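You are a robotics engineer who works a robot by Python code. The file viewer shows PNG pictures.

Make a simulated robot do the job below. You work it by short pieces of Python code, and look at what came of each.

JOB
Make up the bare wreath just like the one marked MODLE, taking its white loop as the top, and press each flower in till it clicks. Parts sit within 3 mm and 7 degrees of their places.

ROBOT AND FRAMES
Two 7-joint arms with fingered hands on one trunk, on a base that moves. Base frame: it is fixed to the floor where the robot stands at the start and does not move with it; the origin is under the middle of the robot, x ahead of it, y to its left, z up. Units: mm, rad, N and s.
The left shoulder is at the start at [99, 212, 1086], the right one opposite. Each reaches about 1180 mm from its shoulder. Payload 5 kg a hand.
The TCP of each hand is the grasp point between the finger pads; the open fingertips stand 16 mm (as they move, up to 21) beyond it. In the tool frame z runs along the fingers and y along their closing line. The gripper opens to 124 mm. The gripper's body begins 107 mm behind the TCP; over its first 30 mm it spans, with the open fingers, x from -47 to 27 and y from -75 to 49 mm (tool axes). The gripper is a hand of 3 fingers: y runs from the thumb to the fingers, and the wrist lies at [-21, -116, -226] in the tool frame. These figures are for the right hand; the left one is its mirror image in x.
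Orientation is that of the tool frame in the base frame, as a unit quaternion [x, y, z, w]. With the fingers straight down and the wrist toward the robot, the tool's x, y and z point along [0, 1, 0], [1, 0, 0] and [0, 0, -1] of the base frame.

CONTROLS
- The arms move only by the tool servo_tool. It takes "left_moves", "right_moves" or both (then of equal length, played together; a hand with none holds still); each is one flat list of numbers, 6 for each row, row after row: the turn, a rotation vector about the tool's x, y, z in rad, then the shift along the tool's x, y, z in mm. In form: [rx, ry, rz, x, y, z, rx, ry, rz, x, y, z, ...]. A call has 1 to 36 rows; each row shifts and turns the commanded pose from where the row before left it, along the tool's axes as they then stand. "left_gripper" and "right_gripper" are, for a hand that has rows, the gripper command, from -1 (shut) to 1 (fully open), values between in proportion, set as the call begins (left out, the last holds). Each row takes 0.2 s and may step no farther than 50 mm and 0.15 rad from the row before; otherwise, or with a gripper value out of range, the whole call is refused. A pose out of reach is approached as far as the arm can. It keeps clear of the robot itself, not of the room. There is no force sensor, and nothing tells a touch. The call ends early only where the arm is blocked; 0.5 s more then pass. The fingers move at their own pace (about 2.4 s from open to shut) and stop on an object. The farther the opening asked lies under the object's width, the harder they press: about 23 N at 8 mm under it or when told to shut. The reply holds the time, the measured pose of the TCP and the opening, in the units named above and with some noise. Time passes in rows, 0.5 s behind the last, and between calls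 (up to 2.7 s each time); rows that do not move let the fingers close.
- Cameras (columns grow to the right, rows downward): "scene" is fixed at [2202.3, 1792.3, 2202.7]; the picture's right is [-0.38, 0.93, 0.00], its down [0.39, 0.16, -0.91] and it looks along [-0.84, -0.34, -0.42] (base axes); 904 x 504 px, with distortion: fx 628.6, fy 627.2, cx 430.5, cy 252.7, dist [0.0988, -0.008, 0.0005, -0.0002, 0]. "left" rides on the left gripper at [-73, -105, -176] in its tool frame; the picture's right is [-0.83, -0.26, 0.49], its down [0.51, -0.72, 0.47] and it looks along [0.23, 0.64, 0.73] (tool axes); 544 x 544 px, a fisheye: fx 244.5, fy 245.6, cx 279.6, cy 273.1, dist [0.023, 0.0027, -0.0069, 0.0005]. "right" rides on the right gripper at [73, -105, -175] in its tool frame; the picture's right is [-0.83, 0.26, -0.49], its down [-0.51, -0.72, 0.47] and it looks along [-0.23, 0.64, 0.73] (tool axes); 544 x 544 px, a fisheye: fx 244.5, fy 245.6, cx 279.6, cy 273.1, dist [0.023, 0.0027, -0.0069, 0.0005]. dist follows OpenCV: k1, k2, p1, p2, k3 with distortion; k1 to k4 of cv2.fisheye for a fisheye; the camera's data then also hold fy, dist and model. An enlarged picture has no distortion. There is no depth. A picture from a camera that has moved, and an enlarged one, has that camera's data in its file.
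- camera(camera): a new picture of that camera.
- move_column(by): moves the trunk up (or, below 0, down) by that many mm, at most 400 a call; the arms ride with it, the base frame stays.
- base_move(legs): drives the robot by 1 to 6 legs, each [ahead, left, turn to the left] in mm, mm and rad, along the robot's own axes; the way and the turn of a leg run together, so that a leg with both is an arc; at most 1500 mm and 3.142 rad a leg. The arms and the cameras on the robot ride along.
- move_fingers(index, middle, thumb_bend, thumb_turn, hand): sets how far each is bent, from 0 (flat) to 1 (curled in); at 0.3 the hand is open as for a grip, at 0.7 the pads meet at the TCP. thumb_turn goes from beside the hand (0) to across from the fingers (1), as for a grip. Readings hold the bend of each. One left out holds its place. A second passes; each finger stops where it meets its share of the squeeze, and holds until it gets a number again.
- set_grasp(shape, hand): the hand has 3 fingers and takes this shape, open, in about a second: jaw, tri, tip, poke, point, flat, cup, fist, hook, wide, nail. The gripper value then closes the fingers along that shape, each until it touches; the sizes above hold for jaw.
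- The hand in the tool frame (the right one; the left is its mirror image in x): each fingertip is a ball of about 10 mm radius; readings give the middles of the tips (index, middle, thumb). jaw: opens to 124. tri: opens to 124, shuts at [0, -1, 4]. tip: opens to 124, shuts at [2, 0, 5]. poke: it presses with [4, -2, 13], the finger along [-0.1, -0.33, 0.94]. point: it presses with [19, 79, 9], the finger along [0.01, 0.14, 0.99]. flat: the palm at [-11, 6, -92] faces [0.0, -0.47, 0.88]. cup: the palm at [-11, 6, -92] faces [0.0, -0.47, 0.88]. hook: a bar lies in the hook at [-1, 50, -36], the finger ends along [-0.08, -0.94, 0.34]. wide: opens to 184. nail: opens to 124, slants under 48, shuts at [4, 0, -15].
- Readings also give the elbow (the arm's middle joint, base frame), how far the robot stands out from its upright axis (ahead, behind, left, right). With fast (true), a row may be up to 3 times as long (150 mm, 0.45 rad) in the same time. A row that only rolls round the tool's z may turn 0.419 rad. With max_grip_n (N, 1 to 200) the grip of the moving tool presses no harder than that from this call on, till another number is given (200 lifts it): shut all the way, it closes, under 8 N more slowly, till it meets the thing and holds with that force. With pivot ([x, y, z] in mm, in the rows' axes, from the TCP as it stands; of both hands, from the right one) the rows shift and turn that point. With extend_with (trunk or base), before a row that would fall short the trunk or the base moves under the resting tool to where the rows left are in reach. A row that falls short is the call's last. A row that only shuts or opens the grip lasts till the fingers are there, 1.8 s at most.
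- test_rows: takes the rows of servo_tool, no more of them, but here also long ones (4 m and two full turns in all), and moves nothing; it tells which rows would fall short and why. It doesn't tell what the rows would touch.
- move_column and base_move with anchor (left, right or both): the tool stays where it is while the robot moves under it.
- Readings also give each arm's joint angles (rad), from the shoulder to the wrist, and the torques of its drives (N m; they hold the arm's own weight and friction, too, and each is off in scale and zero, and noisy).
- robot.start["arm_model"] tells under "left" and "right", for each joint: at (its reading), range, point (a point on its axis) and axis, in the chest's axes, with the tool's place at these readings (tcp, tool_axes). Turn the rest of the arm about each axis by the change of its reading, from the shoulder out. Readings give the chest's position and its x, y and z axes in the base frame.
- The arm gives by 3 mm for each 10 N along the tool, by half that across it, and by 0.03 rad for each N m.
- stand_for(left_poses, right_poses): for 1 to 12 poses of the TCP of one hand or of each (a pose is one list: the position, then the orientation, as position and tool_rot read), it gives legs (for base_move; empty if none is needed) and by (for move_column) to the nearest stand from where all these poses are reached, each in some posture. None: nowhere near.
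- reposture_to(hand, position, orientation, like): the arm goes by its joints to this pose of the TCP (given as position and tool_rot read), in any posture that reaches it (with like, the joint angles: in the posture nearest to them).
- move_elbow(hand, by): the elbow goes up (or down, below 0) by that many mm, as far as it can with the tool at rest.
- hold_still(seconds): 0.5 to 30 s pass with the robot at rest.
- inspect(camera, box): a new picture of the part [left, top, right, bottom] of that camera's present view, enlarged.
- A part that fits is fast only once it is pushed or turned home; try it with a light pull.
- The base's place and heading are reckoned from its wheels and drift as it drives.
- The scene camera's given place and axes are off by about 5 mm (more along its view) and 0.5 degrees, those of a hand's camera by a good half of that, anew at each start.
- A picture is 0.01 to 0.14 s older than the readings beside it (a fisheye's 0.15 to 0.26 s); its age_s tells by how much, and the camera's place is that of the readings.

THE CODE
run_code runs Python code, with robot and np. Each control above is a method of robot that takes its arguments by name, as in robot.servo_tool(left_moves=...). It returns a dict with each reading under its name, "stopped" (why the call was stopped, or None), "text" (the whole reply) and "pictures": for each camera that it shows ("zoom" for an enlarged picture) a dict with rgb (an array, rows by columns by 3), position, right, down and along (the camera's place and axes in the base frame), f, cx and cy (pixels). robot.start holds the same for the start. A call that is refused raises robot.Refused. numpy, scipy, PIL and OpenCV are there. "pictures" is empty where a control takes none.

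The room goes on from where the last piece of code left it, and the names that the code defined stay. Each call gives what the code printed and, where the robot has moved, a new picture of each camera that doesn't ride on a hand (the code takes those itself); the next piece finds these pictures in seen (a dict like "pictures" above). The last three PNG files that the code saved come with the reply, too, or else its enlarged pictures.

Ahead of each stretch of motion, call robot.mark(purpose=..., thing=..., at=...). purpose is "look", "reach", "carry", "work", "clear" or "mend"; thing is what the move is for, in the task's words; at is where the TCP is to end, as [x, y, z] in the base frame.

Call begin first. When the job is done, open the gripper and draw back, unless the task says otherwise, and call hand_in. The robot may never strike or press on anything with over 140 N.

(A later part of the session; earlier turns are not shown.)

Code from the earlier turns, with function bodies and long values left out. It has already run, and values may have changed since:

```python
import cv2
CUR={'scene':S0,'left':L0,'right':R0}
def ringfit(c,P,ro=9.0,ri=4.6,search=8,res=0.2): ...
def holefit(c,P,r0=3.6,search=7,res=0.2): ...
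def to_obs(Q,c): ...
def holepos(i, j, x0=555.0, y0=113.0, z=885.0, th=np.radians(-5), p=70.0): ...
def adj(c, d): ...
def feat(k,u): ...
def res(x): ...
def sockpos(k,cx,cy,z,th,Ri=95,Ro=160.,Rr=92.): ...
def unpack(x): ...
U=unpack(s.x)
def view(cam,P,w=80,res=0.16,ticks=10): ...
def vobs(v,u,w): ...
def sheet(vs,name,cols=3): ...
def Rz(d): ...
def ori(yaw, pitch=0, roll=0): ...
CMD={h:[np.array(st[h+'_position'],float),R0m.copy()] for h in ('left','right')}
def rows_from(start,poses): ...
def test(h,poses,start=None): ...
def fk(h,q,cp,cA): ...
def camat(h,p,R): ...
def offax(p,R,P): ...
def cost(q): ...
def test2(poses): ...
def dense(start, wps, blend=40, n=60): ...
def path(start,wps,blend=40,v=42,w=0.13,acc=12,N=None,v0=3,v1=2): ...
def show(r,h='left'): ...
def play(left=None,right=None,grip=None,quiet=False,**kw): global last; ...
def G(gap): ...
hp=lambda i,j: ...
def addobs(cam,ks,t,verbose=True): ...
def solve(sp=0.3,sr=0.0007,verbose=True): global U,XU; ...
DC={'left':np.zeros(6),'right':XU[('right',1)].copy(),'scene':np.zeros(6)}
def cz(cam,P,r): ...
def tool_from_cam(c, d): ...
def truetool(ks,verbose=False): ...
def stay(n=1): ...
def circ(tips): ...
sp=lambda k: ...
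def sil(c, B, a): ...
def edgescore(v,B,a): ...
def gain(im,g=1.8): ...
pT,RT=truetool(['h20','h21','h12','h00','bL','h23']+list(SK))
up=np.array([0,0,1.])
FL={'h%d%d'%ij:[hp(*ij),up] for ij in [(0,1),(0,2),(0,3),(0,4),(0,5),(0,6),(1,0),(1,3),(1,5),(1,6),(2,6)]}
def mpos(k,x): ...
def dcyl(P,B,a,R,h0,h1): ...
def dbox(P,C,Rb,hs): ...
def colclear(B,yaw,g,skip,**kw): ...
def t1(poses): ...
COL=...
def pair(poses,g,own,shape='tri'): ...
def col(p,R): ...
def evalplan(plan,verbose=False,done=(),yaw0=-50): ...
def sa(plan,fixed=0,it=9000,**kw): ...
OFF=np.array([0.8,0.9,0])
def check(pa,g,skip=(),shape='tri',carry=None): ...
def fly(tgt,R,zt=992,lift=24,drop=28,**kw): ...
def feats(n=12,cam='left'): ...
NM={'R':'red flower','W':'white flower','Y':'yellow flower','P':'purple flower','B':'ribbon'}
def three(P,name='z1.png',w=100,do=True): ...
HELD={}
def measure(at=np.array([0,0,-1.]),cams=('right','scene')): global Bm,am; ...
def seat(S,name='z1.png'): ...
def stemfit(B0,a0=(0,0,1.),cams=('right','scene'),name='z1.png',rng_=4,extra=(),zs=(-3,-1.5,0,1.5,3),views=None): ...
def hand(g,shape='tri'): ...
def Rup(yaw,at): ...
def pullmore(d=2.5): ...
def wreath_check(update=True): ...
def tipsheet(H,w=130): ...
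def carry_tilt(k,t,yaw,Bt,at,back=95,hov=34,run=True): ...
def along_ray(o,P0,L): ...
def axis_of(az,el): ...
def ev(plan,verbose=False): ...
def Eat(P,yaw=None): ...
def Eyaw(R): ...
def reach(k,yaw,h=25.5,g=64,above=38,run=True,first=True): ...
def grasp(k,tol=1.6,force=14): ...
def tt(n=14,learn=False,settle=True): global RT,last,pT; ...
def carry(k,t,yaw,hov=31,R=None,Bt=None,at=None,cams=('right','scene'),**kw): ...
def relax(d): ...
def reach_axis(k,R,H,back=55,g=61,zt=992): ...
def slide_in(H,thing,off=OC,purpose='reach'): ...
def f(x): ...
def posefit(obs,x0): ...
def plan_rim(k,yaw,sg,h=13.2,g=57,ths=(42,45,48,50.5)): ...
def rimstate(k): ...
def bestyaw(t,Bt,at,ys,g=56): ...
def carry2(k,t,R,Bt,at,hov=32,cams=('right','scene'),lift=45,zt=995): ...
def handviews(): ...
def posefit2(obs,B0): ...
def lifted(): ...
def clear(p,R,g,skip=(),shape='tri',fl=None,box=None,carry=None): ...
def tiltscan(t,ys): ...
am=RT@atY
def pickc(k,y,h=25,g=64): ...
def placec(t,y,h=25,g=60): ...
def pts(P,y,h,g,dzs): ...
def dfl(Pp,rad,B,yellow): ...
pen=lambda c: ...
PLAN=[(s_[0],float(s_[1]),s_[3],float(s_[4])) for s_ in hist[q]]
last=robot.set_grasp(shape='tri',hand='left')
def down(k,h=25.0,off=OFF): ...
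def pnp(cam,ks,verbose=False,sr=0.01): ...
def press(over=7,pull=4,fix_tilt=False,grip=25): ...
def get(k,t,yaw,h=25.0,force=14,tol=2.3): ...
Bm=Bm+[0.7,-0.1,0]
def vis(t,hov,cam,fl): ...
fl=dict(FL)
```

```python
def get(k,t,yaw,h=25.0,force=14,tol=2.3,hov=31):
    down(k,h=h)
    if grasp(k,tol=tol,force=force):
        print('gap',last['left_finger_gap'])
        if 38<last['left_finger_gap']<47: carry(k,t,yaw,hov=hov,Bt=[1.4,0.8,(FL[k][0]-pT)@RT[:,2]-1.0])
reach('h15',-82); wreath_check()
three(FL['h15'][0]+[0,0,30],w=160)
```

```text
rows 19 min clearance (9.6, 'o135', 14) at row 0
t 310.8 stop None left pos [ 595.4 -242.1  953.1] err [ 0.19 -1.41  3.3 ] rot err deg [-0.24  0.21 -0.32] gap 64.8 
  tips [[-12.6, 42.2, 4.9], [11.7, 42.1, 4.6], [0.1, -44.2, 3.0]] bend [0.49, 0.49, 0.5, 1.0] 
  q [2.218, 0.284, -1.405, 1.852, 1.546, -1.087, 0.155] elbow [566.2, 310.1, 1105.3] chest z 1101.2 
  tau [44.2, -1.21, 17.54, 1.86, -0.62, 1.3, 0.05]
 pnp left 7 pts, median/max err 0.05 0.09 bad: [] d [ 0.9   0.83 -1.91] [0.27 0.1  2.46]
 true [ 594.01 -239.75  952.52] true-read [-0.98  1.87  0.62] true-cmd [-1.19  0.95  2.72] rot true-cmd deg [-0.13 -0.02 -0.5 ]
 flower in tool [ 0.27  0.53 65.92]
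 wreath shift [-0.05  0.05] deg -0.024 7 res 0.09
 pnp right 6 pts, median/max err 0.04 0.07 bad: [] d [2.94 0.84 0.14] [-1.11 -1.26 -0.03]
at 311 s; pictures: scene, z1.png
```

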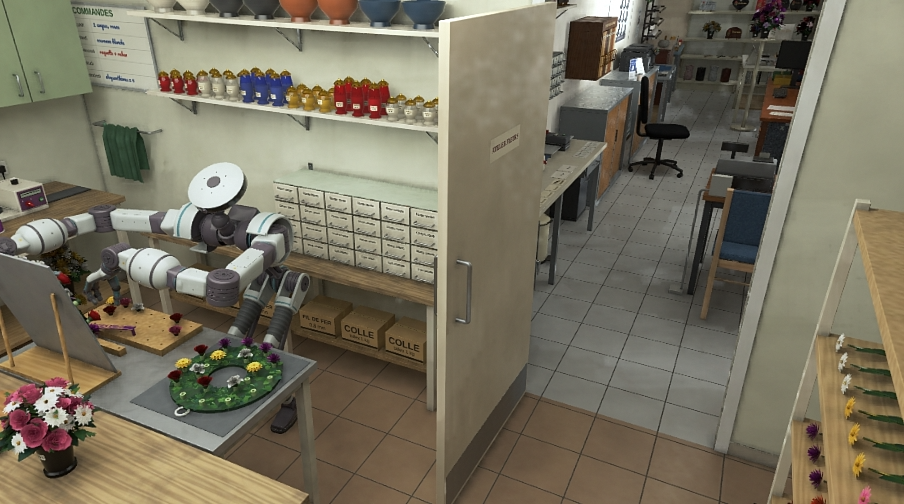

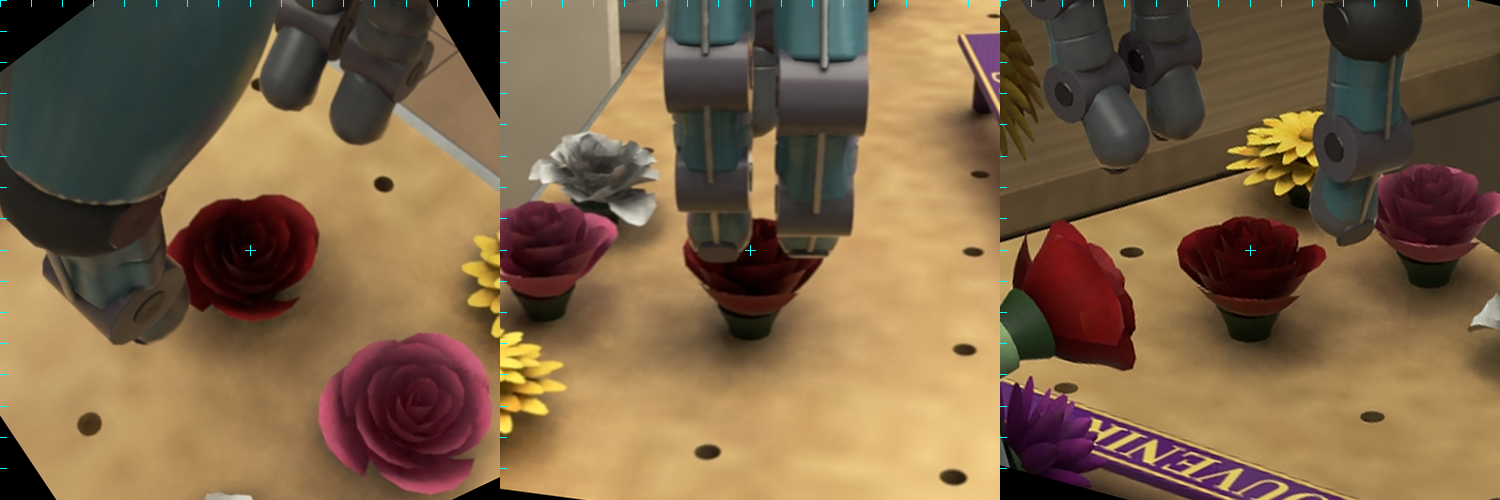

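```python
get('h15','o-45',-48,hov=35)
```

```text
t 312.8 stop None left pos [ 592.7 -241.6  912.4] err [-1.9  -0.34  3.52] rot err deg [-0.24  0.21 -0.32] gap 64.8 
  tips [[-12.6, 42.2, 4.9], [11.7, 42.1, 4.6], [0.1, -44.2, 3.0]] bend [0.49, 0.49, 0.5, 1.0] 
  q [2.189, 0.29, -1.45, 1.868, 1.497, -1.044, 0.164] elbow [568.0, 314.9, 1084.2] chest z 1099.5 
  tau [43.91, -1.92, 17.76, 3.44, -0.48, 1.45, 0.13]
 pnp left 4 pts, median/max err 0.01 0.01 bad: [] d [ 1.14  2.08 -0.52] [-0.49  2.    2.66]
 true [ 593.27 -240.2   910.75] true-read [-0.52  2.24 -1.35] true-cmd [-1.33  1.06  1.87] rot true-cmd deg [-0.09  0.09 -0.46]
 flower in tool [ 1.12  0.3  24.15]
t 315.0 stop None left pos [ 592.9 -241.5  912.2] err [-1.7  -0.24  3.32] rot err deg [-0.24  0.21 -0.32] gap 43.4 
  tips [[-12.3, 30.2, 5.1], [11.7, 30.7, 5.1], [-0.1, -33.4, 2.8]] bend [0.56, 0.57, 0.55, 1.0] 
  q [2.189, 0.291, -1.45, 1.868, 1.497, -1.044, 0.164] elbow [568.0, 314.9, 1084.2] chest z 1099.4 
  tau [44.33, -3.3, 17.84, 2.86, -0.43, 1.43, 0.09]
 pnp left 4 pts, median/max err 0.01 0.01 bad: [] d [ 1.24  1.95 -0.59] [-0.85  1.86  3.08]
 true [ 593.14 -240.19  910.8 ] true-read [-0.62  2.25 -1.29] true-cmd [-1.46  1.07  1.92] rot true-cmd deg [-0.07  0.07 -0.47]
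 pnp right 6 pts, median/max err 0.04 0.06 bad: [] d [2.85 0.57 0.32] [-1.32 -1.23  0.  ]
gap 42.7
 rows 24 min clearance (17.2, 'sock o-45', 27) at row 23
 at the socket (23.3, 'sock o-15', 1)
t 321.1 stop None left pos [877.4 546.2 949.1] err [-2.05 -1.58  1.06] rot err deg [ 0.    0.   -0.16] gap 42.4 
  tips [[-12.1, 30.1, 4.8], [13.0, 30.3, 5.0], [1.1, -33.4, 2.5]] bend [0.56, 0.57, 0.56, 1.0] 
  q [2.142, 1.0, -1.23, 0.99, 1.871, -1.372, -0.871] elbow [382.4, 596.6, 1082.1] chest z 1100.8 
  tau [42.94, 0.24, 13.06, 7.17, 0.53, 0.94, 0.14]
 pnp left 7 pts, median/max err 0.04 0.05 bad: [] d [-0.9   2.   -0.66] [0.23 1.84 4.2 ]
 true [877.15 548.09 948.28] true-read [-0.04  2.17 -0.1 ] true-cmd [-2.3   0.31  0.25] rot true-cmd deg [ 0.28  0.03 -0.36]
 pnp right 7 pts, median/max err 0.03 0.07 bad: [] d [2.87 0.75 0.21] [-1.34 -1.24  0.06]
 stem: base [880.15 548.99 925.19] tip [880.6  549.83 908.22] axis [-0.03 -0.05  1.  ] tilt deg [-1.51 -2.81] scores [2.35, 2.79]
 tip-socket [ 1.41  2.08 17.38] in tool [ 2.78  1.41 23.09]
at 322 s; pictures: scene, z1.png
```

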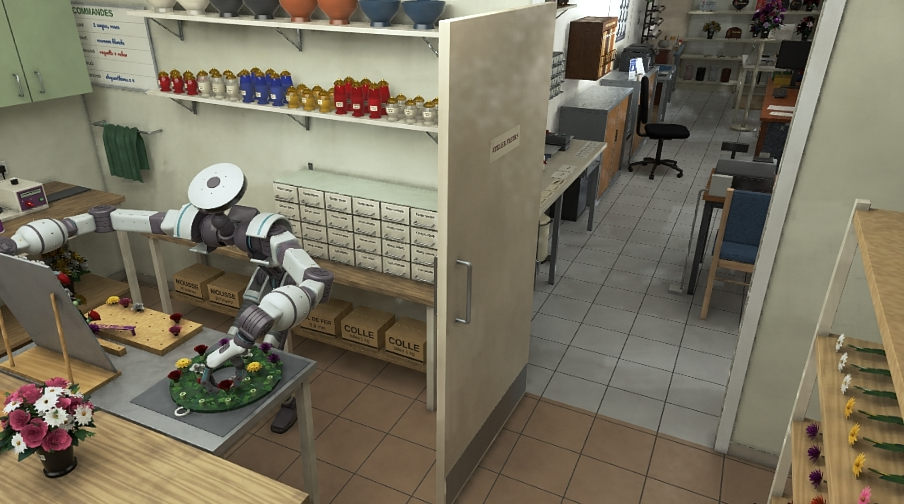

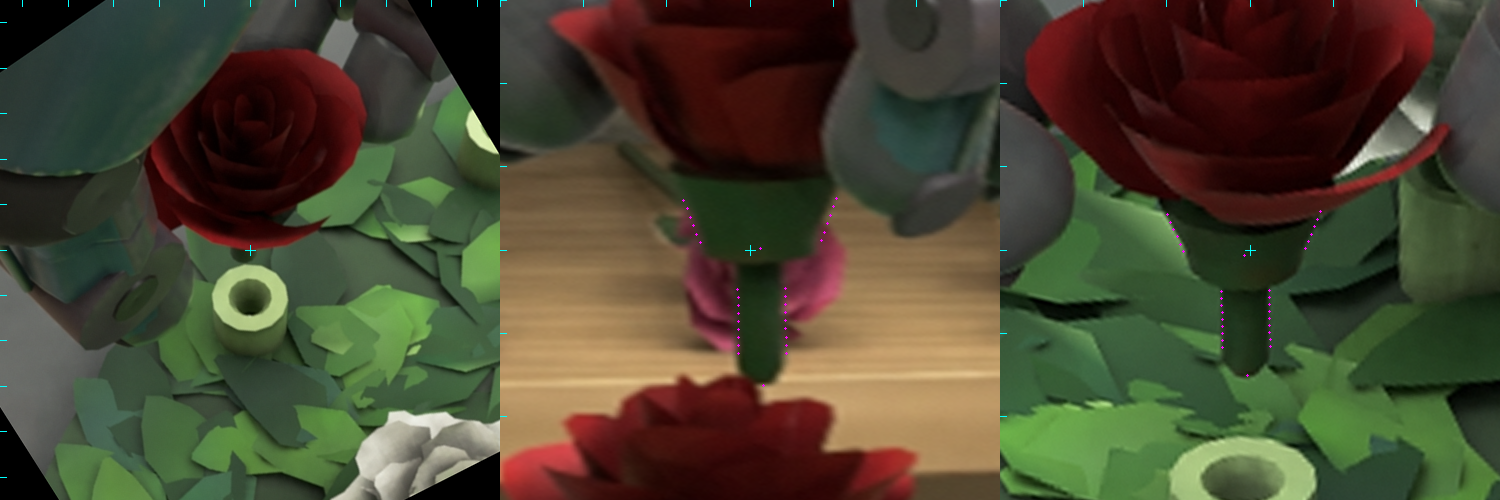

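```python
S=sp(HELD['t']); T=Bm-16*am
def mark(v,P,col=(255,0,255)):
    d=P-v['c']['position']; n=v['P']-v['c']['position']; Q=v['c']['position']+d*(n@n)/(d@n)-v['P']
    cv2.circle(v['im'],(int(round(v['m']+Q@v['ex']/v['res'])),int(round(v['m']+Q@v['ey']/v['res']))),2,col,-1)
def xcheck():
    S=sp(HELD['t']); vs=[view('left',S+[0,0,8],50,0.1),view('scene',S+[0,0,8],50,0.1),view('right',sp('o15' if 'o15' not in FL else 'i90'),50,0.1)]
    for v in vs[:2]:
        v['im']=gain(v['im'],1.4); mark(v,Bm-15.5*am); mark(v,S,(0,255,255))
    sheet(vs,'z1.png'); print(vs[0]['ex'],vs[0]['ey']); return vs
vs=xcheck()
```

```text
[-0.22 -0.98  0.  ] [-0.85  0.19 -0.49]
at 322 s; pictures: z1.png
```

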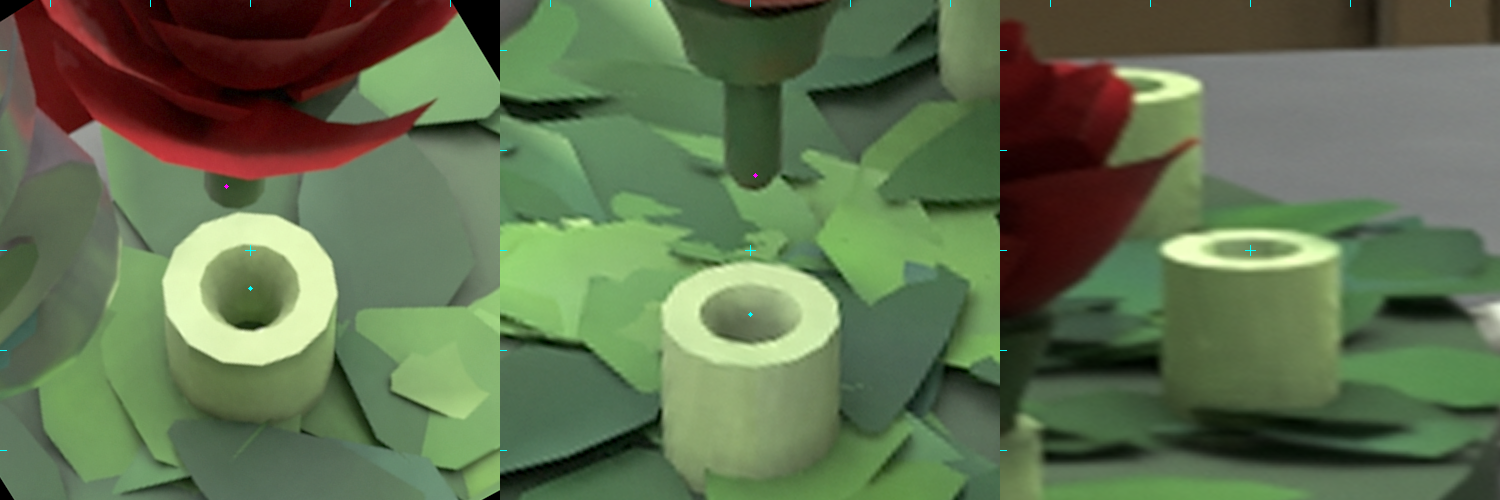

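```python
Bm=np.array([880.3,549.1,Bm[2]]); am=up.copy(); press(over=7.5,pull=4)
```

```text
t 324.3 stop None left pos [877.7 544.1 915.8] err [ 0.15 -1.77 -1.88] rot err deg [ 0.43  0.16 -0.31] gap 35.0 
  tips [[-12.6, 26.0, 3.2], [12.5, 22.4, 3.6], [0.6, -26.2, 1.4]] bend [0.6, 0.63, 0.58, 1.0] 
  q [2.084, 1.007, -1.211, 1.012, 1.862, -1.337, -0.88] elbow [383.1, 599.1, 1071.1] chest z 1100.7 
  tau [47.42, 1.52, 16.38, 5.45, 0.88, 1.58, 0.14]
 pnp left 4 pts, median/max err 0.07 0.11 bad: [] d [1.49 9.65 5.07] [ -1.78  15.41 -22.84]
 true [873.69 550.05 905.09] true-read [ -2.6    5.17 -11.13] true-cmd [ -3.86   4.18 -12.59] rot true-cmd deg [-0.47  1.37  0.25]
 hand above its seated height (read) 1.06 dtau [ 3.41  2.3   2.16 -1.82  0.34  0.75 -0.05]
 sockets risen by [('i-90', 7.1)]
 pnp right 6 pts, median/max err 0.02 0.03 bad: [] d [2.73 0.78 0.08] [-1.31 -0.92  0.44]
at 325 s; pictures: scene, z1.png
```

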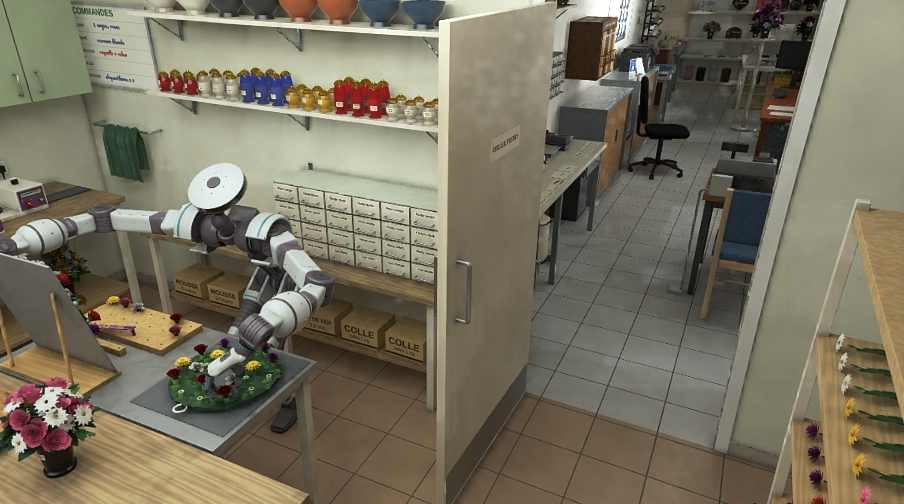

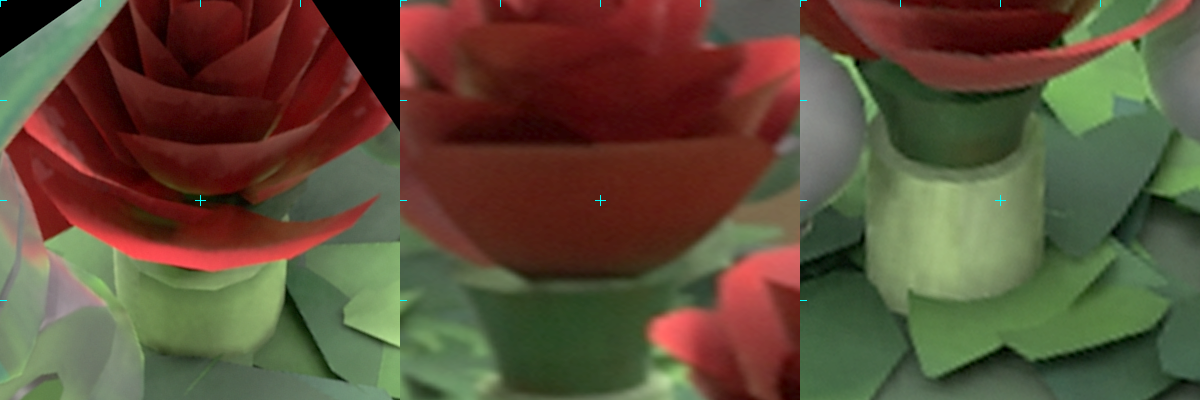

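```python
p0,R=CMD['left']; p0=p0.copy()
robot.mark(purpose='work',thing='red flower',at=(p0+[-0.5,1,-12.5]).tolist())
r=play([(p0+np.array([-0.5,1,-12.5])*s_,R) for s_ in (0.3,0.7,0.93,1)]); last=robot.hold_still(seconds=0.5); show(last)
DC['left']=np.array([-0.9,2,-0.66,0,0.002,0.004])
lifted(); wreath_check(update=False); seat(sp('o-45'))
```

```text
t 325.9 stop None left pos [877.4 547.  904.2] err [ 0.35  0.13 -0.98] rot err deg [ 0.28  0.23 -0.06] gap 34.6 
  tips [[-12.8, 24.6, 4.3], [12.3, 22.3, 4.0], [0.6, -26.2, 1.4]] bend [0.61, 0.63, 0.58, 1.0] 
  q [2.077, 1.011, -1.232, 1.011, 1.88, -1.314, -0.89] elbow [378.4, 600.2, 1064.6] chest z 1101.7 
  tau [45.53, 0.96, 15.6, 8.49, 1.64, 0.57, 0.15]
t 326.4 stop None left pos [877.4 546.9 904.3] err [ 0.35  0.03 -0.88] rot err deg [ 0.28  0.23 -0.06] gap 34.6 
  tips [[-12.8, 24.6, 4.3], [12.3, 22.3, 4.0], [0.6, -26.2, 1.4]] bend [0.61, 0.63, 0.58, 1.0] 
  q [2.077, 1.011, -1.232, 1.011, 1.88, -1.314, -0.89] elbow [378.4, 600.2, 1064.6] chest z 1101.7 
  tau [45.79, 1.83, 16.06, 7.1, 1.48, 0.52, 0.11]
 sockets risen by [('o-15', 0.1), ('o-75', -1.2), ('i-90', -1.2), ('o15', 0.5)]
 wreath shift [ 2.08 -0.89] deg -0.583 6 res 0.14
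 pnp right 7 pts, median/max err 0.05 1.99 bad: ['i90'] d [2.87 0.66 0.47] [-1.44 -1.44  0.21]
at 326 s; pictures: scene, z1.png
```

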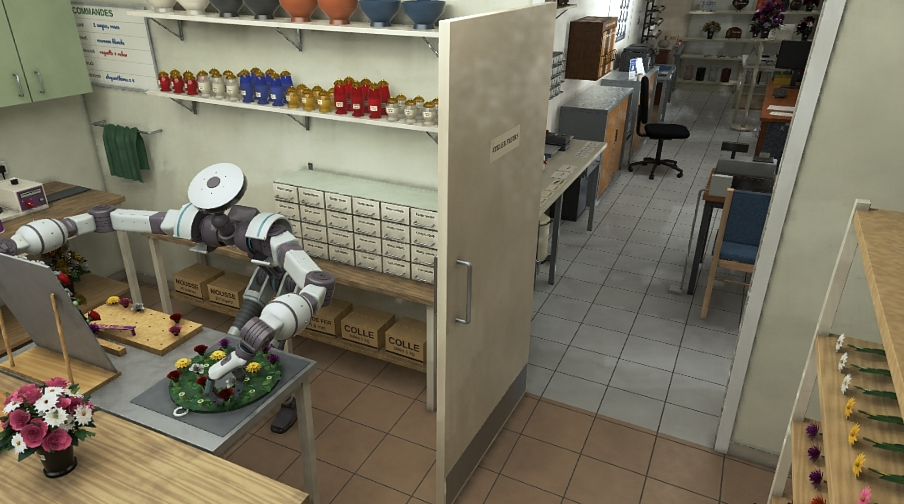

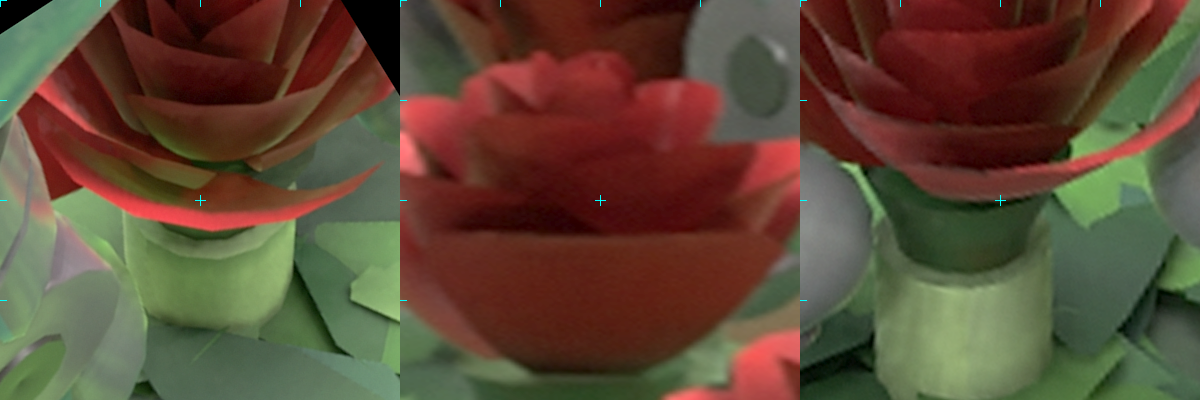

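```python
wreath_check()
def reach(k,yaw,h=26.5,g=64,above=38,run=True,wait=1):
    R=ori(yaw); P=FL[k][0]+[0,0,h+above]-R@OFF; tgt=P-Eyaw(R)
    pa=fly(tgt,R,zt=max(988,CMD['left'][0][2]+30),drop=5,lift=24 if wait<2 else 36); c=check(pa[1:],g,skip=('table',)); tx=t1(pa)
    if c<3 or not run or 'short' in tx: print(tx); return
    robot.mark(purpose='reach',thing=NM[COL[k]],at=(tgt-[0,0,above]).tolist())
    r=play(stay(wait)+pa+[pa[-1]],grip=G(g+1.4)); wreath_check(); tt(learn=False)
    print(' flower in tool',(FL[k][0]-pT)@RT)
print(clear(CMD['left'][0]+Eyaw(CMD['left'][1]),CMD['left'][1],66,('o-45','table')))
reach('h04',-27,g=65,wait=3)
three(FL['h04'][0]+[0,0,30],w=160)
```

```text
wreath shift [ 2.08 -0.89] deg -0.583 6 res 0.14
(15.9, 'sock o-15', 2)
 rows 24 min clearance (4.1, 'o-45', 7) at row 0
t 333.7 stop None left pos [ 529.8 -166.   953. ] err [-1.04 -2.27  2.2 ] rot err deg [0.04 0.16 0.09] gap 66.6 
  tips [[-11.9, 42.0, 4.8], [12.0, 43.0, 4.3], [-0.3, -44.4, 4.5]] bend [0.49, 0.48, 0.49, 1.0] 
  q [2.314, 0.325, -1.443, 2.246, 1.119, -1.553, 1.449] elbow [561.1, 332.3, 1148.8] chest z 1101.2 
  tau [37.83, -2.13, 15.19, -0.62, -1.89, 0.43, -0.01]
 wreath shift [0.   0.09] deg 0.03 6 res 0.09
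 pnp left 7 pts, median/max err 0.01 0.03 bad: [] d [-0.22  1.11  0.22] [-0.13  1.72  2.78]
 true [ 529.04 -164.91  952.44] true-read [-0.33  0.86 -0.7 ] true-cmd [-1.8  -1.18  1.64] rot true-cmd deg [ 0.17  0.11 -0.19]
 flower in tool [ 0.81  1.41 65.84]
 pnp right 7 pts, median/max err 0.04 0.08 bad: [] d [2.73 0.52 0.34] [-1.5  -1.17  0.1 ]
at 334 s; pictures: scene, z1.png
```

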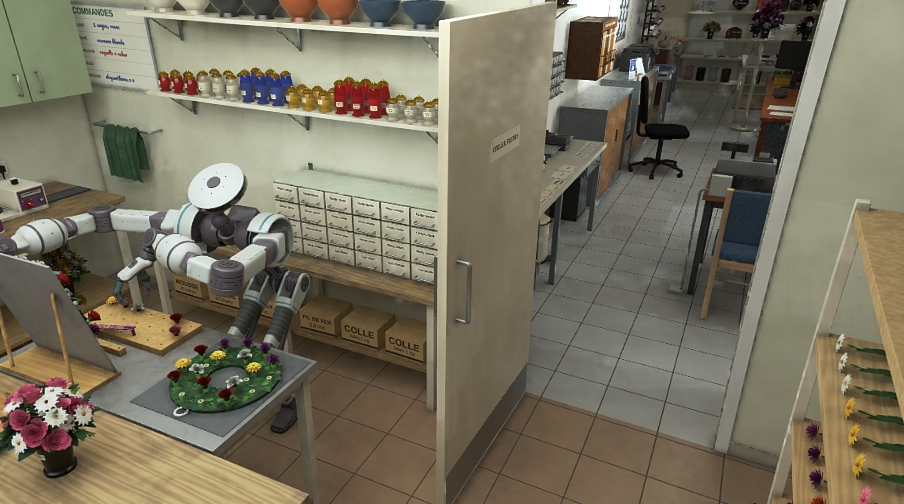

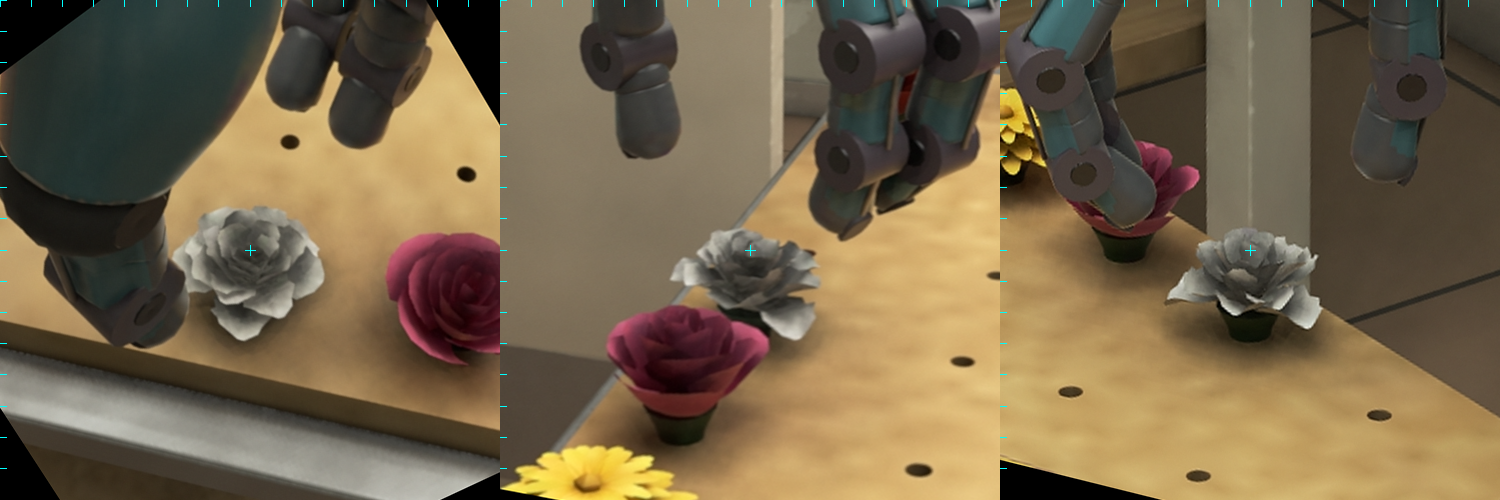

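```python
print([(y,placec('o-15',y)) for y in (-34,-30,-27,-24,-20)])
get('h04','o-15',-25,h=25.5)
```

```text
[(-34, (11.6, 'o-45')), (-30, (14.7, 'o-45')), (-27, (17.1, 'o-45')), (-24, (19.6, 'o-45')), (-20, (16.7, 'i0'))]
t 335.8 stop None left pos [ 530.8 -165.6  913.9] err [ 0.05 -0.81  3.44] rot err deg [0.04 0.16 0.09] gap 66.6 
  tips [[-11.9, 42.0, 4.8], [12.0, 43.0, 4.3], [-0.3, -44.4, 4.5]] bend [0.49, 0.48, 0.49, 1.0] 
  q [2.274, 0.325, -1.508, 2.258, 1.038, -1.525, 1.475] elbow [561.7, 329.1, 1123.4] chest z 1101.1 
  tau [37.84, -0.96, 14.37, 1.87, -1.7, 0.37, 0.06]
 pnp left 5 pts, median/max err 0.01 0.02 bad: [] d [-0.6  -0.1  -0.33] [1.41 0.81 2.67]
 true [ 529.74 -165.91  912.12] true-read [0.32 0.05 0.65] true-cmd [-1.01 -1.11  1.66] rot true-cmd deg [ 0.17  0.1  -0.2 ]
 flower in tool [ 1.45  0.2  25.52]
t 338.2 stop None left pos [ 530.9 -165.4  913.7] err [ 0.15 -0.61  3.24] rot err deg [0.04 0.16 0.09] gap 42.6 
  tips [[-12.3, 29.1, 4.8], [12.7, 30.1, 4.0], [0.1, -33.7, 3.3]] bend [0.57, 0.57, 0.56, 1.0] 
  q [2.272, 0.325, -1.508, 2.258, 1.038, -1.525, 1.475] elbow [561.7, 329.1, 1123.4] chest z 1101.2 
  tau [40.49, -1.07, 15.38, 3.25, -1.61, 0.41, -0.07]
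 pnp left 5 pts, median/max err 0.01 0.01 bad: [] d [-0.45 -0.05 -0.38] [1.44 0.59 2.75]
 true [ 529.71 -165.92  912.07] true-read [0.21 0.03 0.61] true-cmd [-1.04 -1.12  1.61] rot true-cmd deg [ 0.18  0.09 -0.19]
 pnp right 7 pts, median/max err 0.04 0.07 bad: [] d [2.86 0.57 0.34] [-1.56 -1.25  0.15]
gap 42.6
 rows 22 min clearance (13.3, 'sock o-15', 27) at row 21
 at the socket (20.1, 'o-45', 16)
t 343.9 stop None left pos [918.1 470.2 946.8] err [ 1.38 -0.56  1.49] rot err deg [-0.16  0.04 -0.07] gap 42.3 
  tips [[-12.3, 29.3, 4.7], [12.6, 29.7, 3.7], [0.5, -34.7, 3.2]] bend [0.58, 0.58, 0.56, 1.0] 
  q [2.14, 0.986, -1.278, 1.21, 1.606, -1.155, -0.248] elbow [391.1, 590.2, 1084.2] chest z 1101.3 
  tau [44.0, 0.53, 16.04, 5.81, -0.12, 1.53, 0.03]
 pnp left 2 pts, median/max err 0.02 0.02 bad: [] d [-0.5   1.08  1.49] [1.11 0.21 2.69]
 true [917.48 470.12 945.54] true-read [ 1.01  0.92 -1.24] true-cmd [ 0.76 -0.64  0.23] rot true-cmd deg [-0.09 -0.01 -0.25]
 pnp right 7 pts, median/max err 0.04 0.07 bad: [] d [2.77 0.62 0.4 ] [-1.47 -1.32  0.06]
 stem: base [918.55 471.26 921.37] tip [918.84 471.02 904.37] axis [-0.02  0.01  1.  ] tilt deg [-1.    0.82] scores [2.78, 2.26]
 tip-socket [ 2.22  0.61 13.53] in tool [ 1.51  0.46 24.18]
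at 344 s; pictures: scene, z1.png
```

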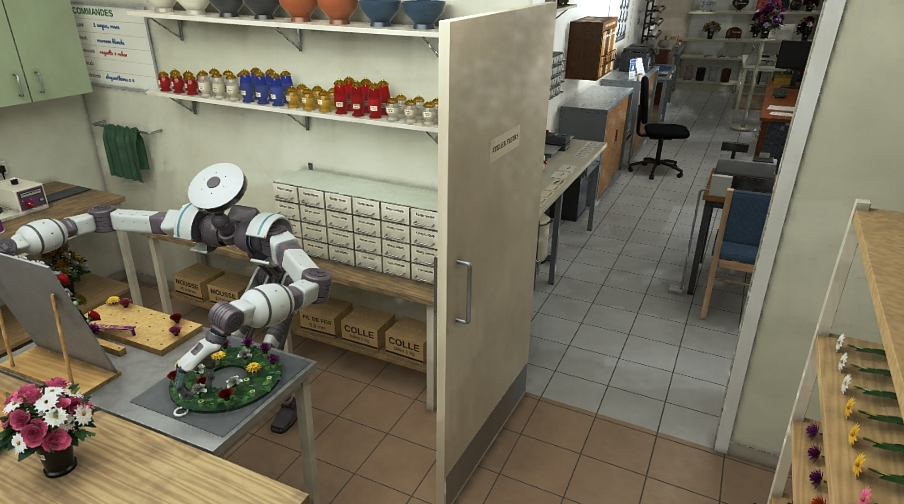

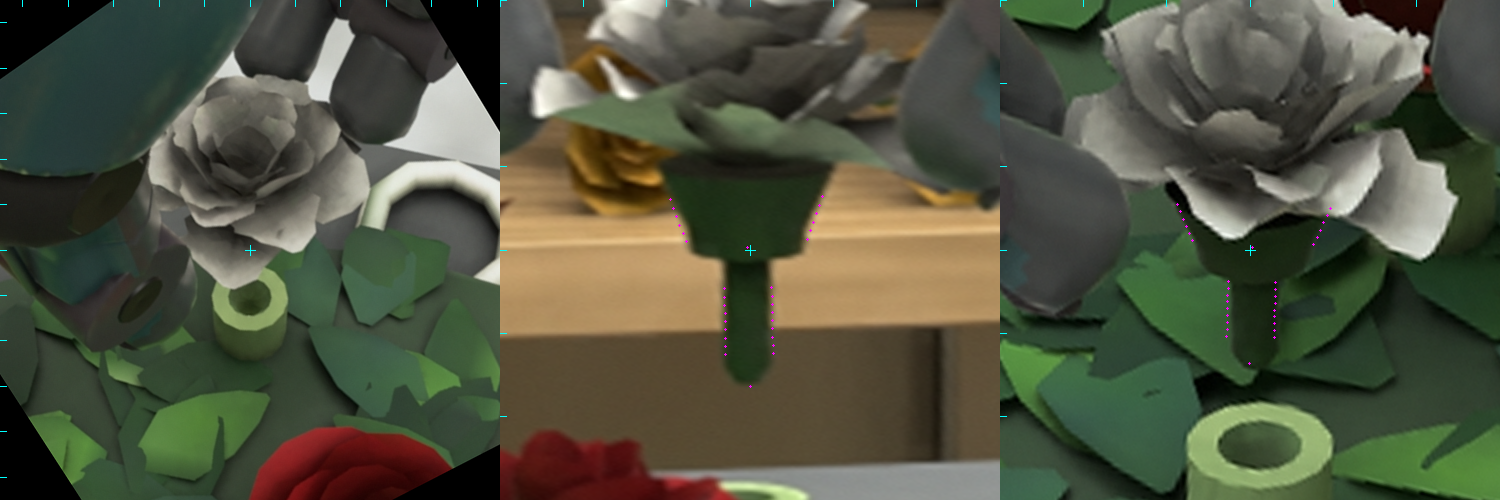

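```python
Bm=Bm+[0,0.3,0]; press(over=6.5,pull=4)
```

```text
t 347.0 stop None left pos [916.2 467.4 916.5] err [ 1.13 -2.19 -2.28] rot err deg [-0.32  0.07 -0.07] gap 40.4 
  tips [[-12.3, 29.3, 4.7], [11.8, 28.6, 4.5], [1.1, -33.7, 3.4]] bend [0.58, 0.58, 0.57, 1.0] 
  q [2.11, 1.0, -1.297, 1.232, 1.609, -1.11, -0.243] elbow [387.0, 596.2, 1070.7] chest z 1100.0 
  tau [47.12, 1.31, 19.25, 6.42, 0.14, 2.05, 0.0]
 pnp left 2 pts, median/max err 0.01 0.02 bad: [] d [0.92 1.61 0.93] [0.22 0.45 0.8 ]
 true [915.23 469.04 916.11] true-read [-0.62  0.51 -1.91] true-cmd [ 0.16 -0.54 -2.67] rot true-cmd deg [-0.18  0.01 -0.16]
 hand above its seated height (read) 2.03 dtau [ 2.44  1.4   3.61  0.65  0.17  0.73 -0.14]
 sockets risen by [('o-75', 0.8), ('i-90', 0.6)]
 pnp right 7 pts, median/max err 0.06 0.09 bad: [] d [ 2.55  0.73 -0.17] [-1.46 -0.57  0.39]
at 348 s; pictures: scene, z1.png
```

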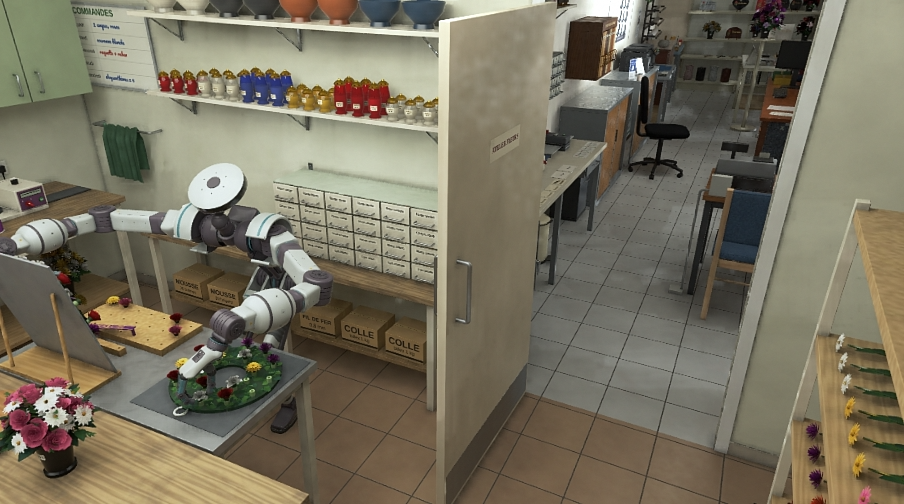

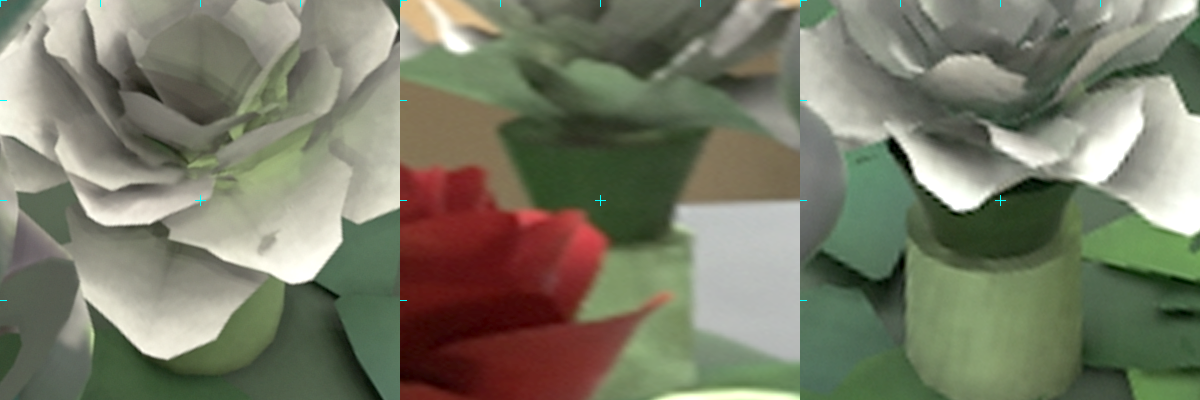

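```python
relax(3)
reach('h01',-23)
three(FL['h01'][0]+[0,0,30],w=160)
print([(y,placec('o-105',y)) for y in (-34,-27,-21,-15,-8)])
```

```text
rows 18 min clearance (12.8, 'o-15', 7) at row 0
t 353.7 stop None left pos [547.3  45.5 953.5] err [-1.33 -0.23  2.7 ] rot err deg [ 0.16 -0.03 -0.16] gap 64.6 
  tips [[-12.3, 43.2, 5.7], [11.9, 41.8, 4.9], [0.5, -43.2, 4.3]] bend [0.48, 0.49, 0.5, 1.0] 
  q [2.267, 0.853, -1.374, 2.463, 1.187, -1.464, 1.218] elbow [436.4, 550.0, 1117.1] chest z 1100.4 
  tau [33.06, -3.24, 13.13, -0.28, -1.7, 0.69, 0.01]
 wreath shift [ 0.07 -0.25] deg -0.079 5 res 0.1
 pnp left 13 pts, median/max err 0.02 0.04 bad: [] d [ 0.01 -0.38  0.21] [0.89 1.1  2.6 ]
 true [546.78  45.67 952.56] true-read [ 0.36 -0.52  0.02] true-cmd [-1.84 -0.06  1.76] rot true-cmd deg [ 0.23 -0.01 -0.33]
 flower in tool [-0.45  1.94 65.95]
 pnp right 7 pts, median/max err 0.04 0.08 bad: [] d [2.7  0.65 0.39] [-1.49 -1.28  0.05]
[(-34, (18.3, 'i-120')), (-27, (19.3, 'i-60')), (-21, (20.9, 'i-60')), (-15, (16.4, 'o-135')), (-8, (10.9, 'o-135'))]
at 354 s; pictures: scene, z1.png
```

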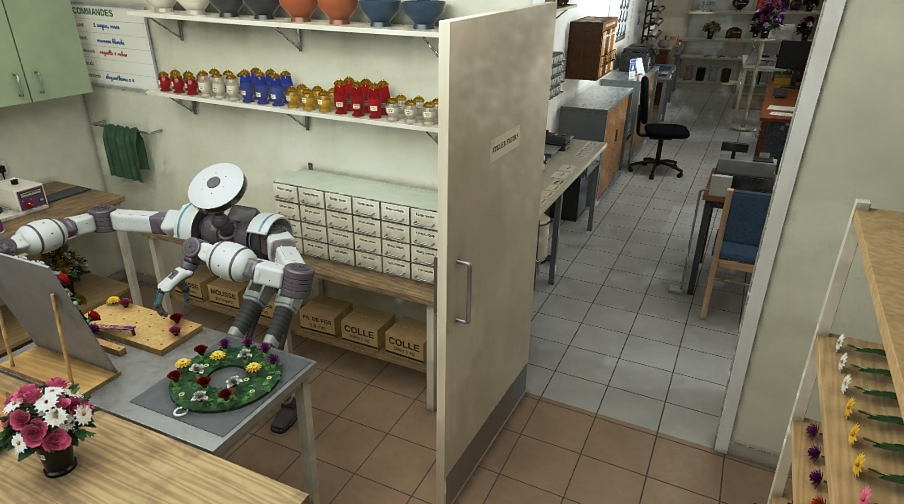

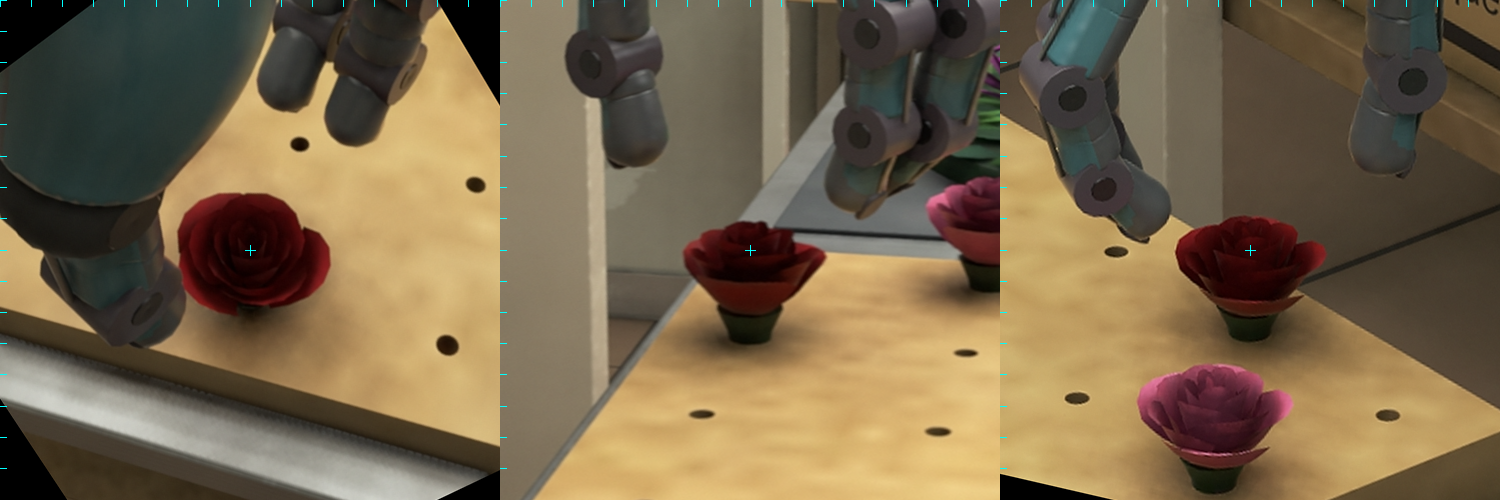

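```python
get('h01','o-105',-23,h=27,hov=37)
```

```text
t 355.6 stop None left pos [546.9  44.5 914.6] err [-1.54  0.13  2.76] rot err deg [ 0.16 -0.03 -0.16] gap 64.6 
  tips [[-12.3, 43.2, 5.7], [11.9, 41.8, 4.9], [0.5, -43.2, 4.3]] bend [0.48, 0.49, 0.5, 1.0] 
  q [2.197, 0.852, -1.414, 2.478, 1.082, -1.449, 1.237] elbow [439.4, 548.9, 1095.1] chest z 1100.4 
  tau [32.52, -1.49, 11.69, -0.07, -1.72, 0.77, 0.06]
 pnp left 12 pts, median/max err 0.02 0.05 bad: [] d [-0.42  1.    0.41] [1.07 1.78 3.88]
 true [546.58  43.46 912.94] true-read [ 0.08  0.71 -0.59] true-cmd [-1.86 -0.91  1.1 ] rot true-cmd deg [ 0.23 -0.   -0.33]
 flower in tool [ 1.81  1.2  26.35]
t 358.1 stop None left pos [546.9  44.5 914.3] err [-1.54  0.13  2.46] rot err deg [ 0.16 -0.03 -0.16] gap 42.5 
  tips [[-12.8, 29.9, 5.0], [12.5, 29.7, 5.3], [0.0, -32.4, 2.6]] bend [0.57, 0.57, 0.56, 1.0] 
  q [2.197, 0.852, -1.414, 2.48, 1.082, -1.449, 1.237] elbow [439.4, 548.9, 1095.1] chest z 1100.4 
  tau [33.78, -2.38, 13.81, 2.28, -1.65, 0.63, -0.07]
 pnp left 12 pts, median/max err 0.01 0.04 bad: [] d [-0.41  0.98  0.36] [1.01 1.72 3.96]
 true [546.56  43.46 912.99] true-read [ 0.05  0.71 -0.54] true-cmd [-1.89 -0.91  1.15] rot true-cmd deg [ 0.23 -0.   -0.33]
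 pnp right 7 pts, median/max err 0.03 0.09 bad: [] d [2.85 0.57 0.34] [-1.56 -1.27  0.12]
gap 42.4
 rows 18 min clearance (18.5, 'sock o-105', 27) at row 17
 at the socket (20.7, 'i-60', 2)
t 363.0 stop None left pos [732.7 600.3 952.1] err [-0.06 -1.6  -0.14] rot err deg [ 0.16 -0.03 -0.16] gap 41.8 
  tips [[-12.8, 29.9, 5.0], [12.5, 29.7, 5.3], [0.0, -32.4, 2.6]] bend [0.57, 0.57, 0.56, 1.0] 
  q [2.046, 1.424, -1.215, 1.548, 1.728, -1.157, -0.305] elbow [203.3, 680.2, 1087.3] chest z 1102.8 
  tau [27.23, 4.56, 16.61, 4.7, 0.04, 1.5, -0.02]
 pnp left 4 pts, median/max err 0.03 0.03 bad: [] d [-0.43  0.9  -0.13] [-0.58  2.25  2.83]
 true [733.62 600.08 951.9 ] true-read [-0.53  0.83 -0.33] true-cmd [ 0.86 -1.82 -0.34] rot true-cmd deg [ 0.29  0.01 -0.29]
 pnp right 7 pts, median/max err 0.04 0.08 bad: [] d [2.85 0.56 0.39] [-1.61 -1.29  0.14]
 stem: base [735.18 601.25 926.1 ] tip [735.23 601.05 909.11] axis [-0.    0.01  1.  ] tilt deg [-0.14  0.66] scores [2.69, 1.81]
 tip-socket [ 2.55 -0.47 18.27] in tool [ 1.57  1.03 25.8 ]
at 364 s; pictures: scene, z1.png
```

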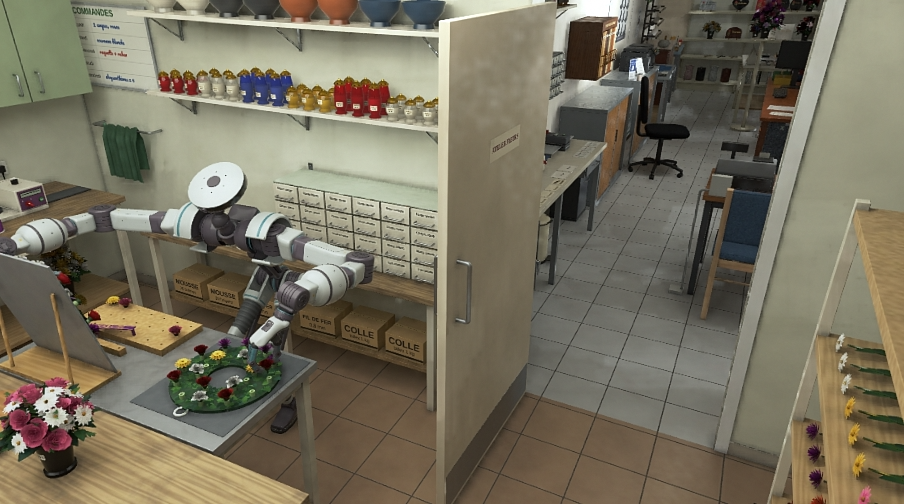

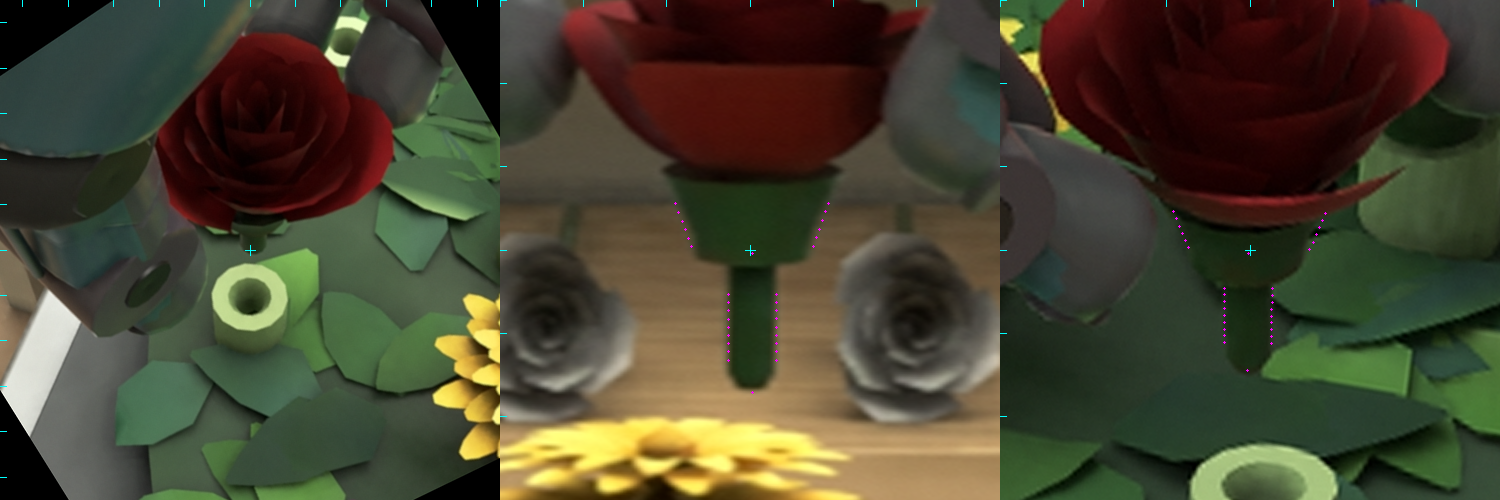

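```python
press(over=6.5,pull=3.5)
```

```text
t 366.2 stop None left pos [732.1 599.3 920.6] err [ 1.93 -2.42  0.13] rot err deg [ 0.19  0.13 -0.16] gap 40.8 
  tips [[-12.7, 29.8, 5.2], [12.0, 29.5, 4.3], [-1.4, -32.9, 3.9]] bend [0.57, 0.57, 0.57, 1.0] 
  q [1.988, 1.44, -1.22, 1.567, 1.731, -1.096, -0.316] elbow [196.1, 682.9, 1081.2] chest z 1102.7 
  tau [30.8, 3.88, 19.45, 3.67, -0.28, 1.57, 0.1]
 pnp left 2 pts, median/max err 0.03 0.03 bad: [] d [-0.11  0.96 -0.28] [-0.71  2.6   0.16]
 true [730.07 600.84 918.58] true-read [-0.97  0.56 -0.5 ] true-cmd [-0.1  -0.87 -1.89] rot true-cmd deg [ 0.18  0.19 -0.13]
 hand above its seated height (read) 3.87 dtau [ 2.91  0.22  1.85  0.39 -0.37  0.38  0.1 ]
 sockets risen by [('i-90', 1.7), ('o-75', 2.0), ('i90', 0.6), ('o15', 0.7)]
 pnp right 7 pts, median/max err 0.07 0.22 bad: [] d [ 2.36  0.34 -0.23] [-2.08 -0.1   0.27]
at 367 s; pictures: scene, z1.png
```

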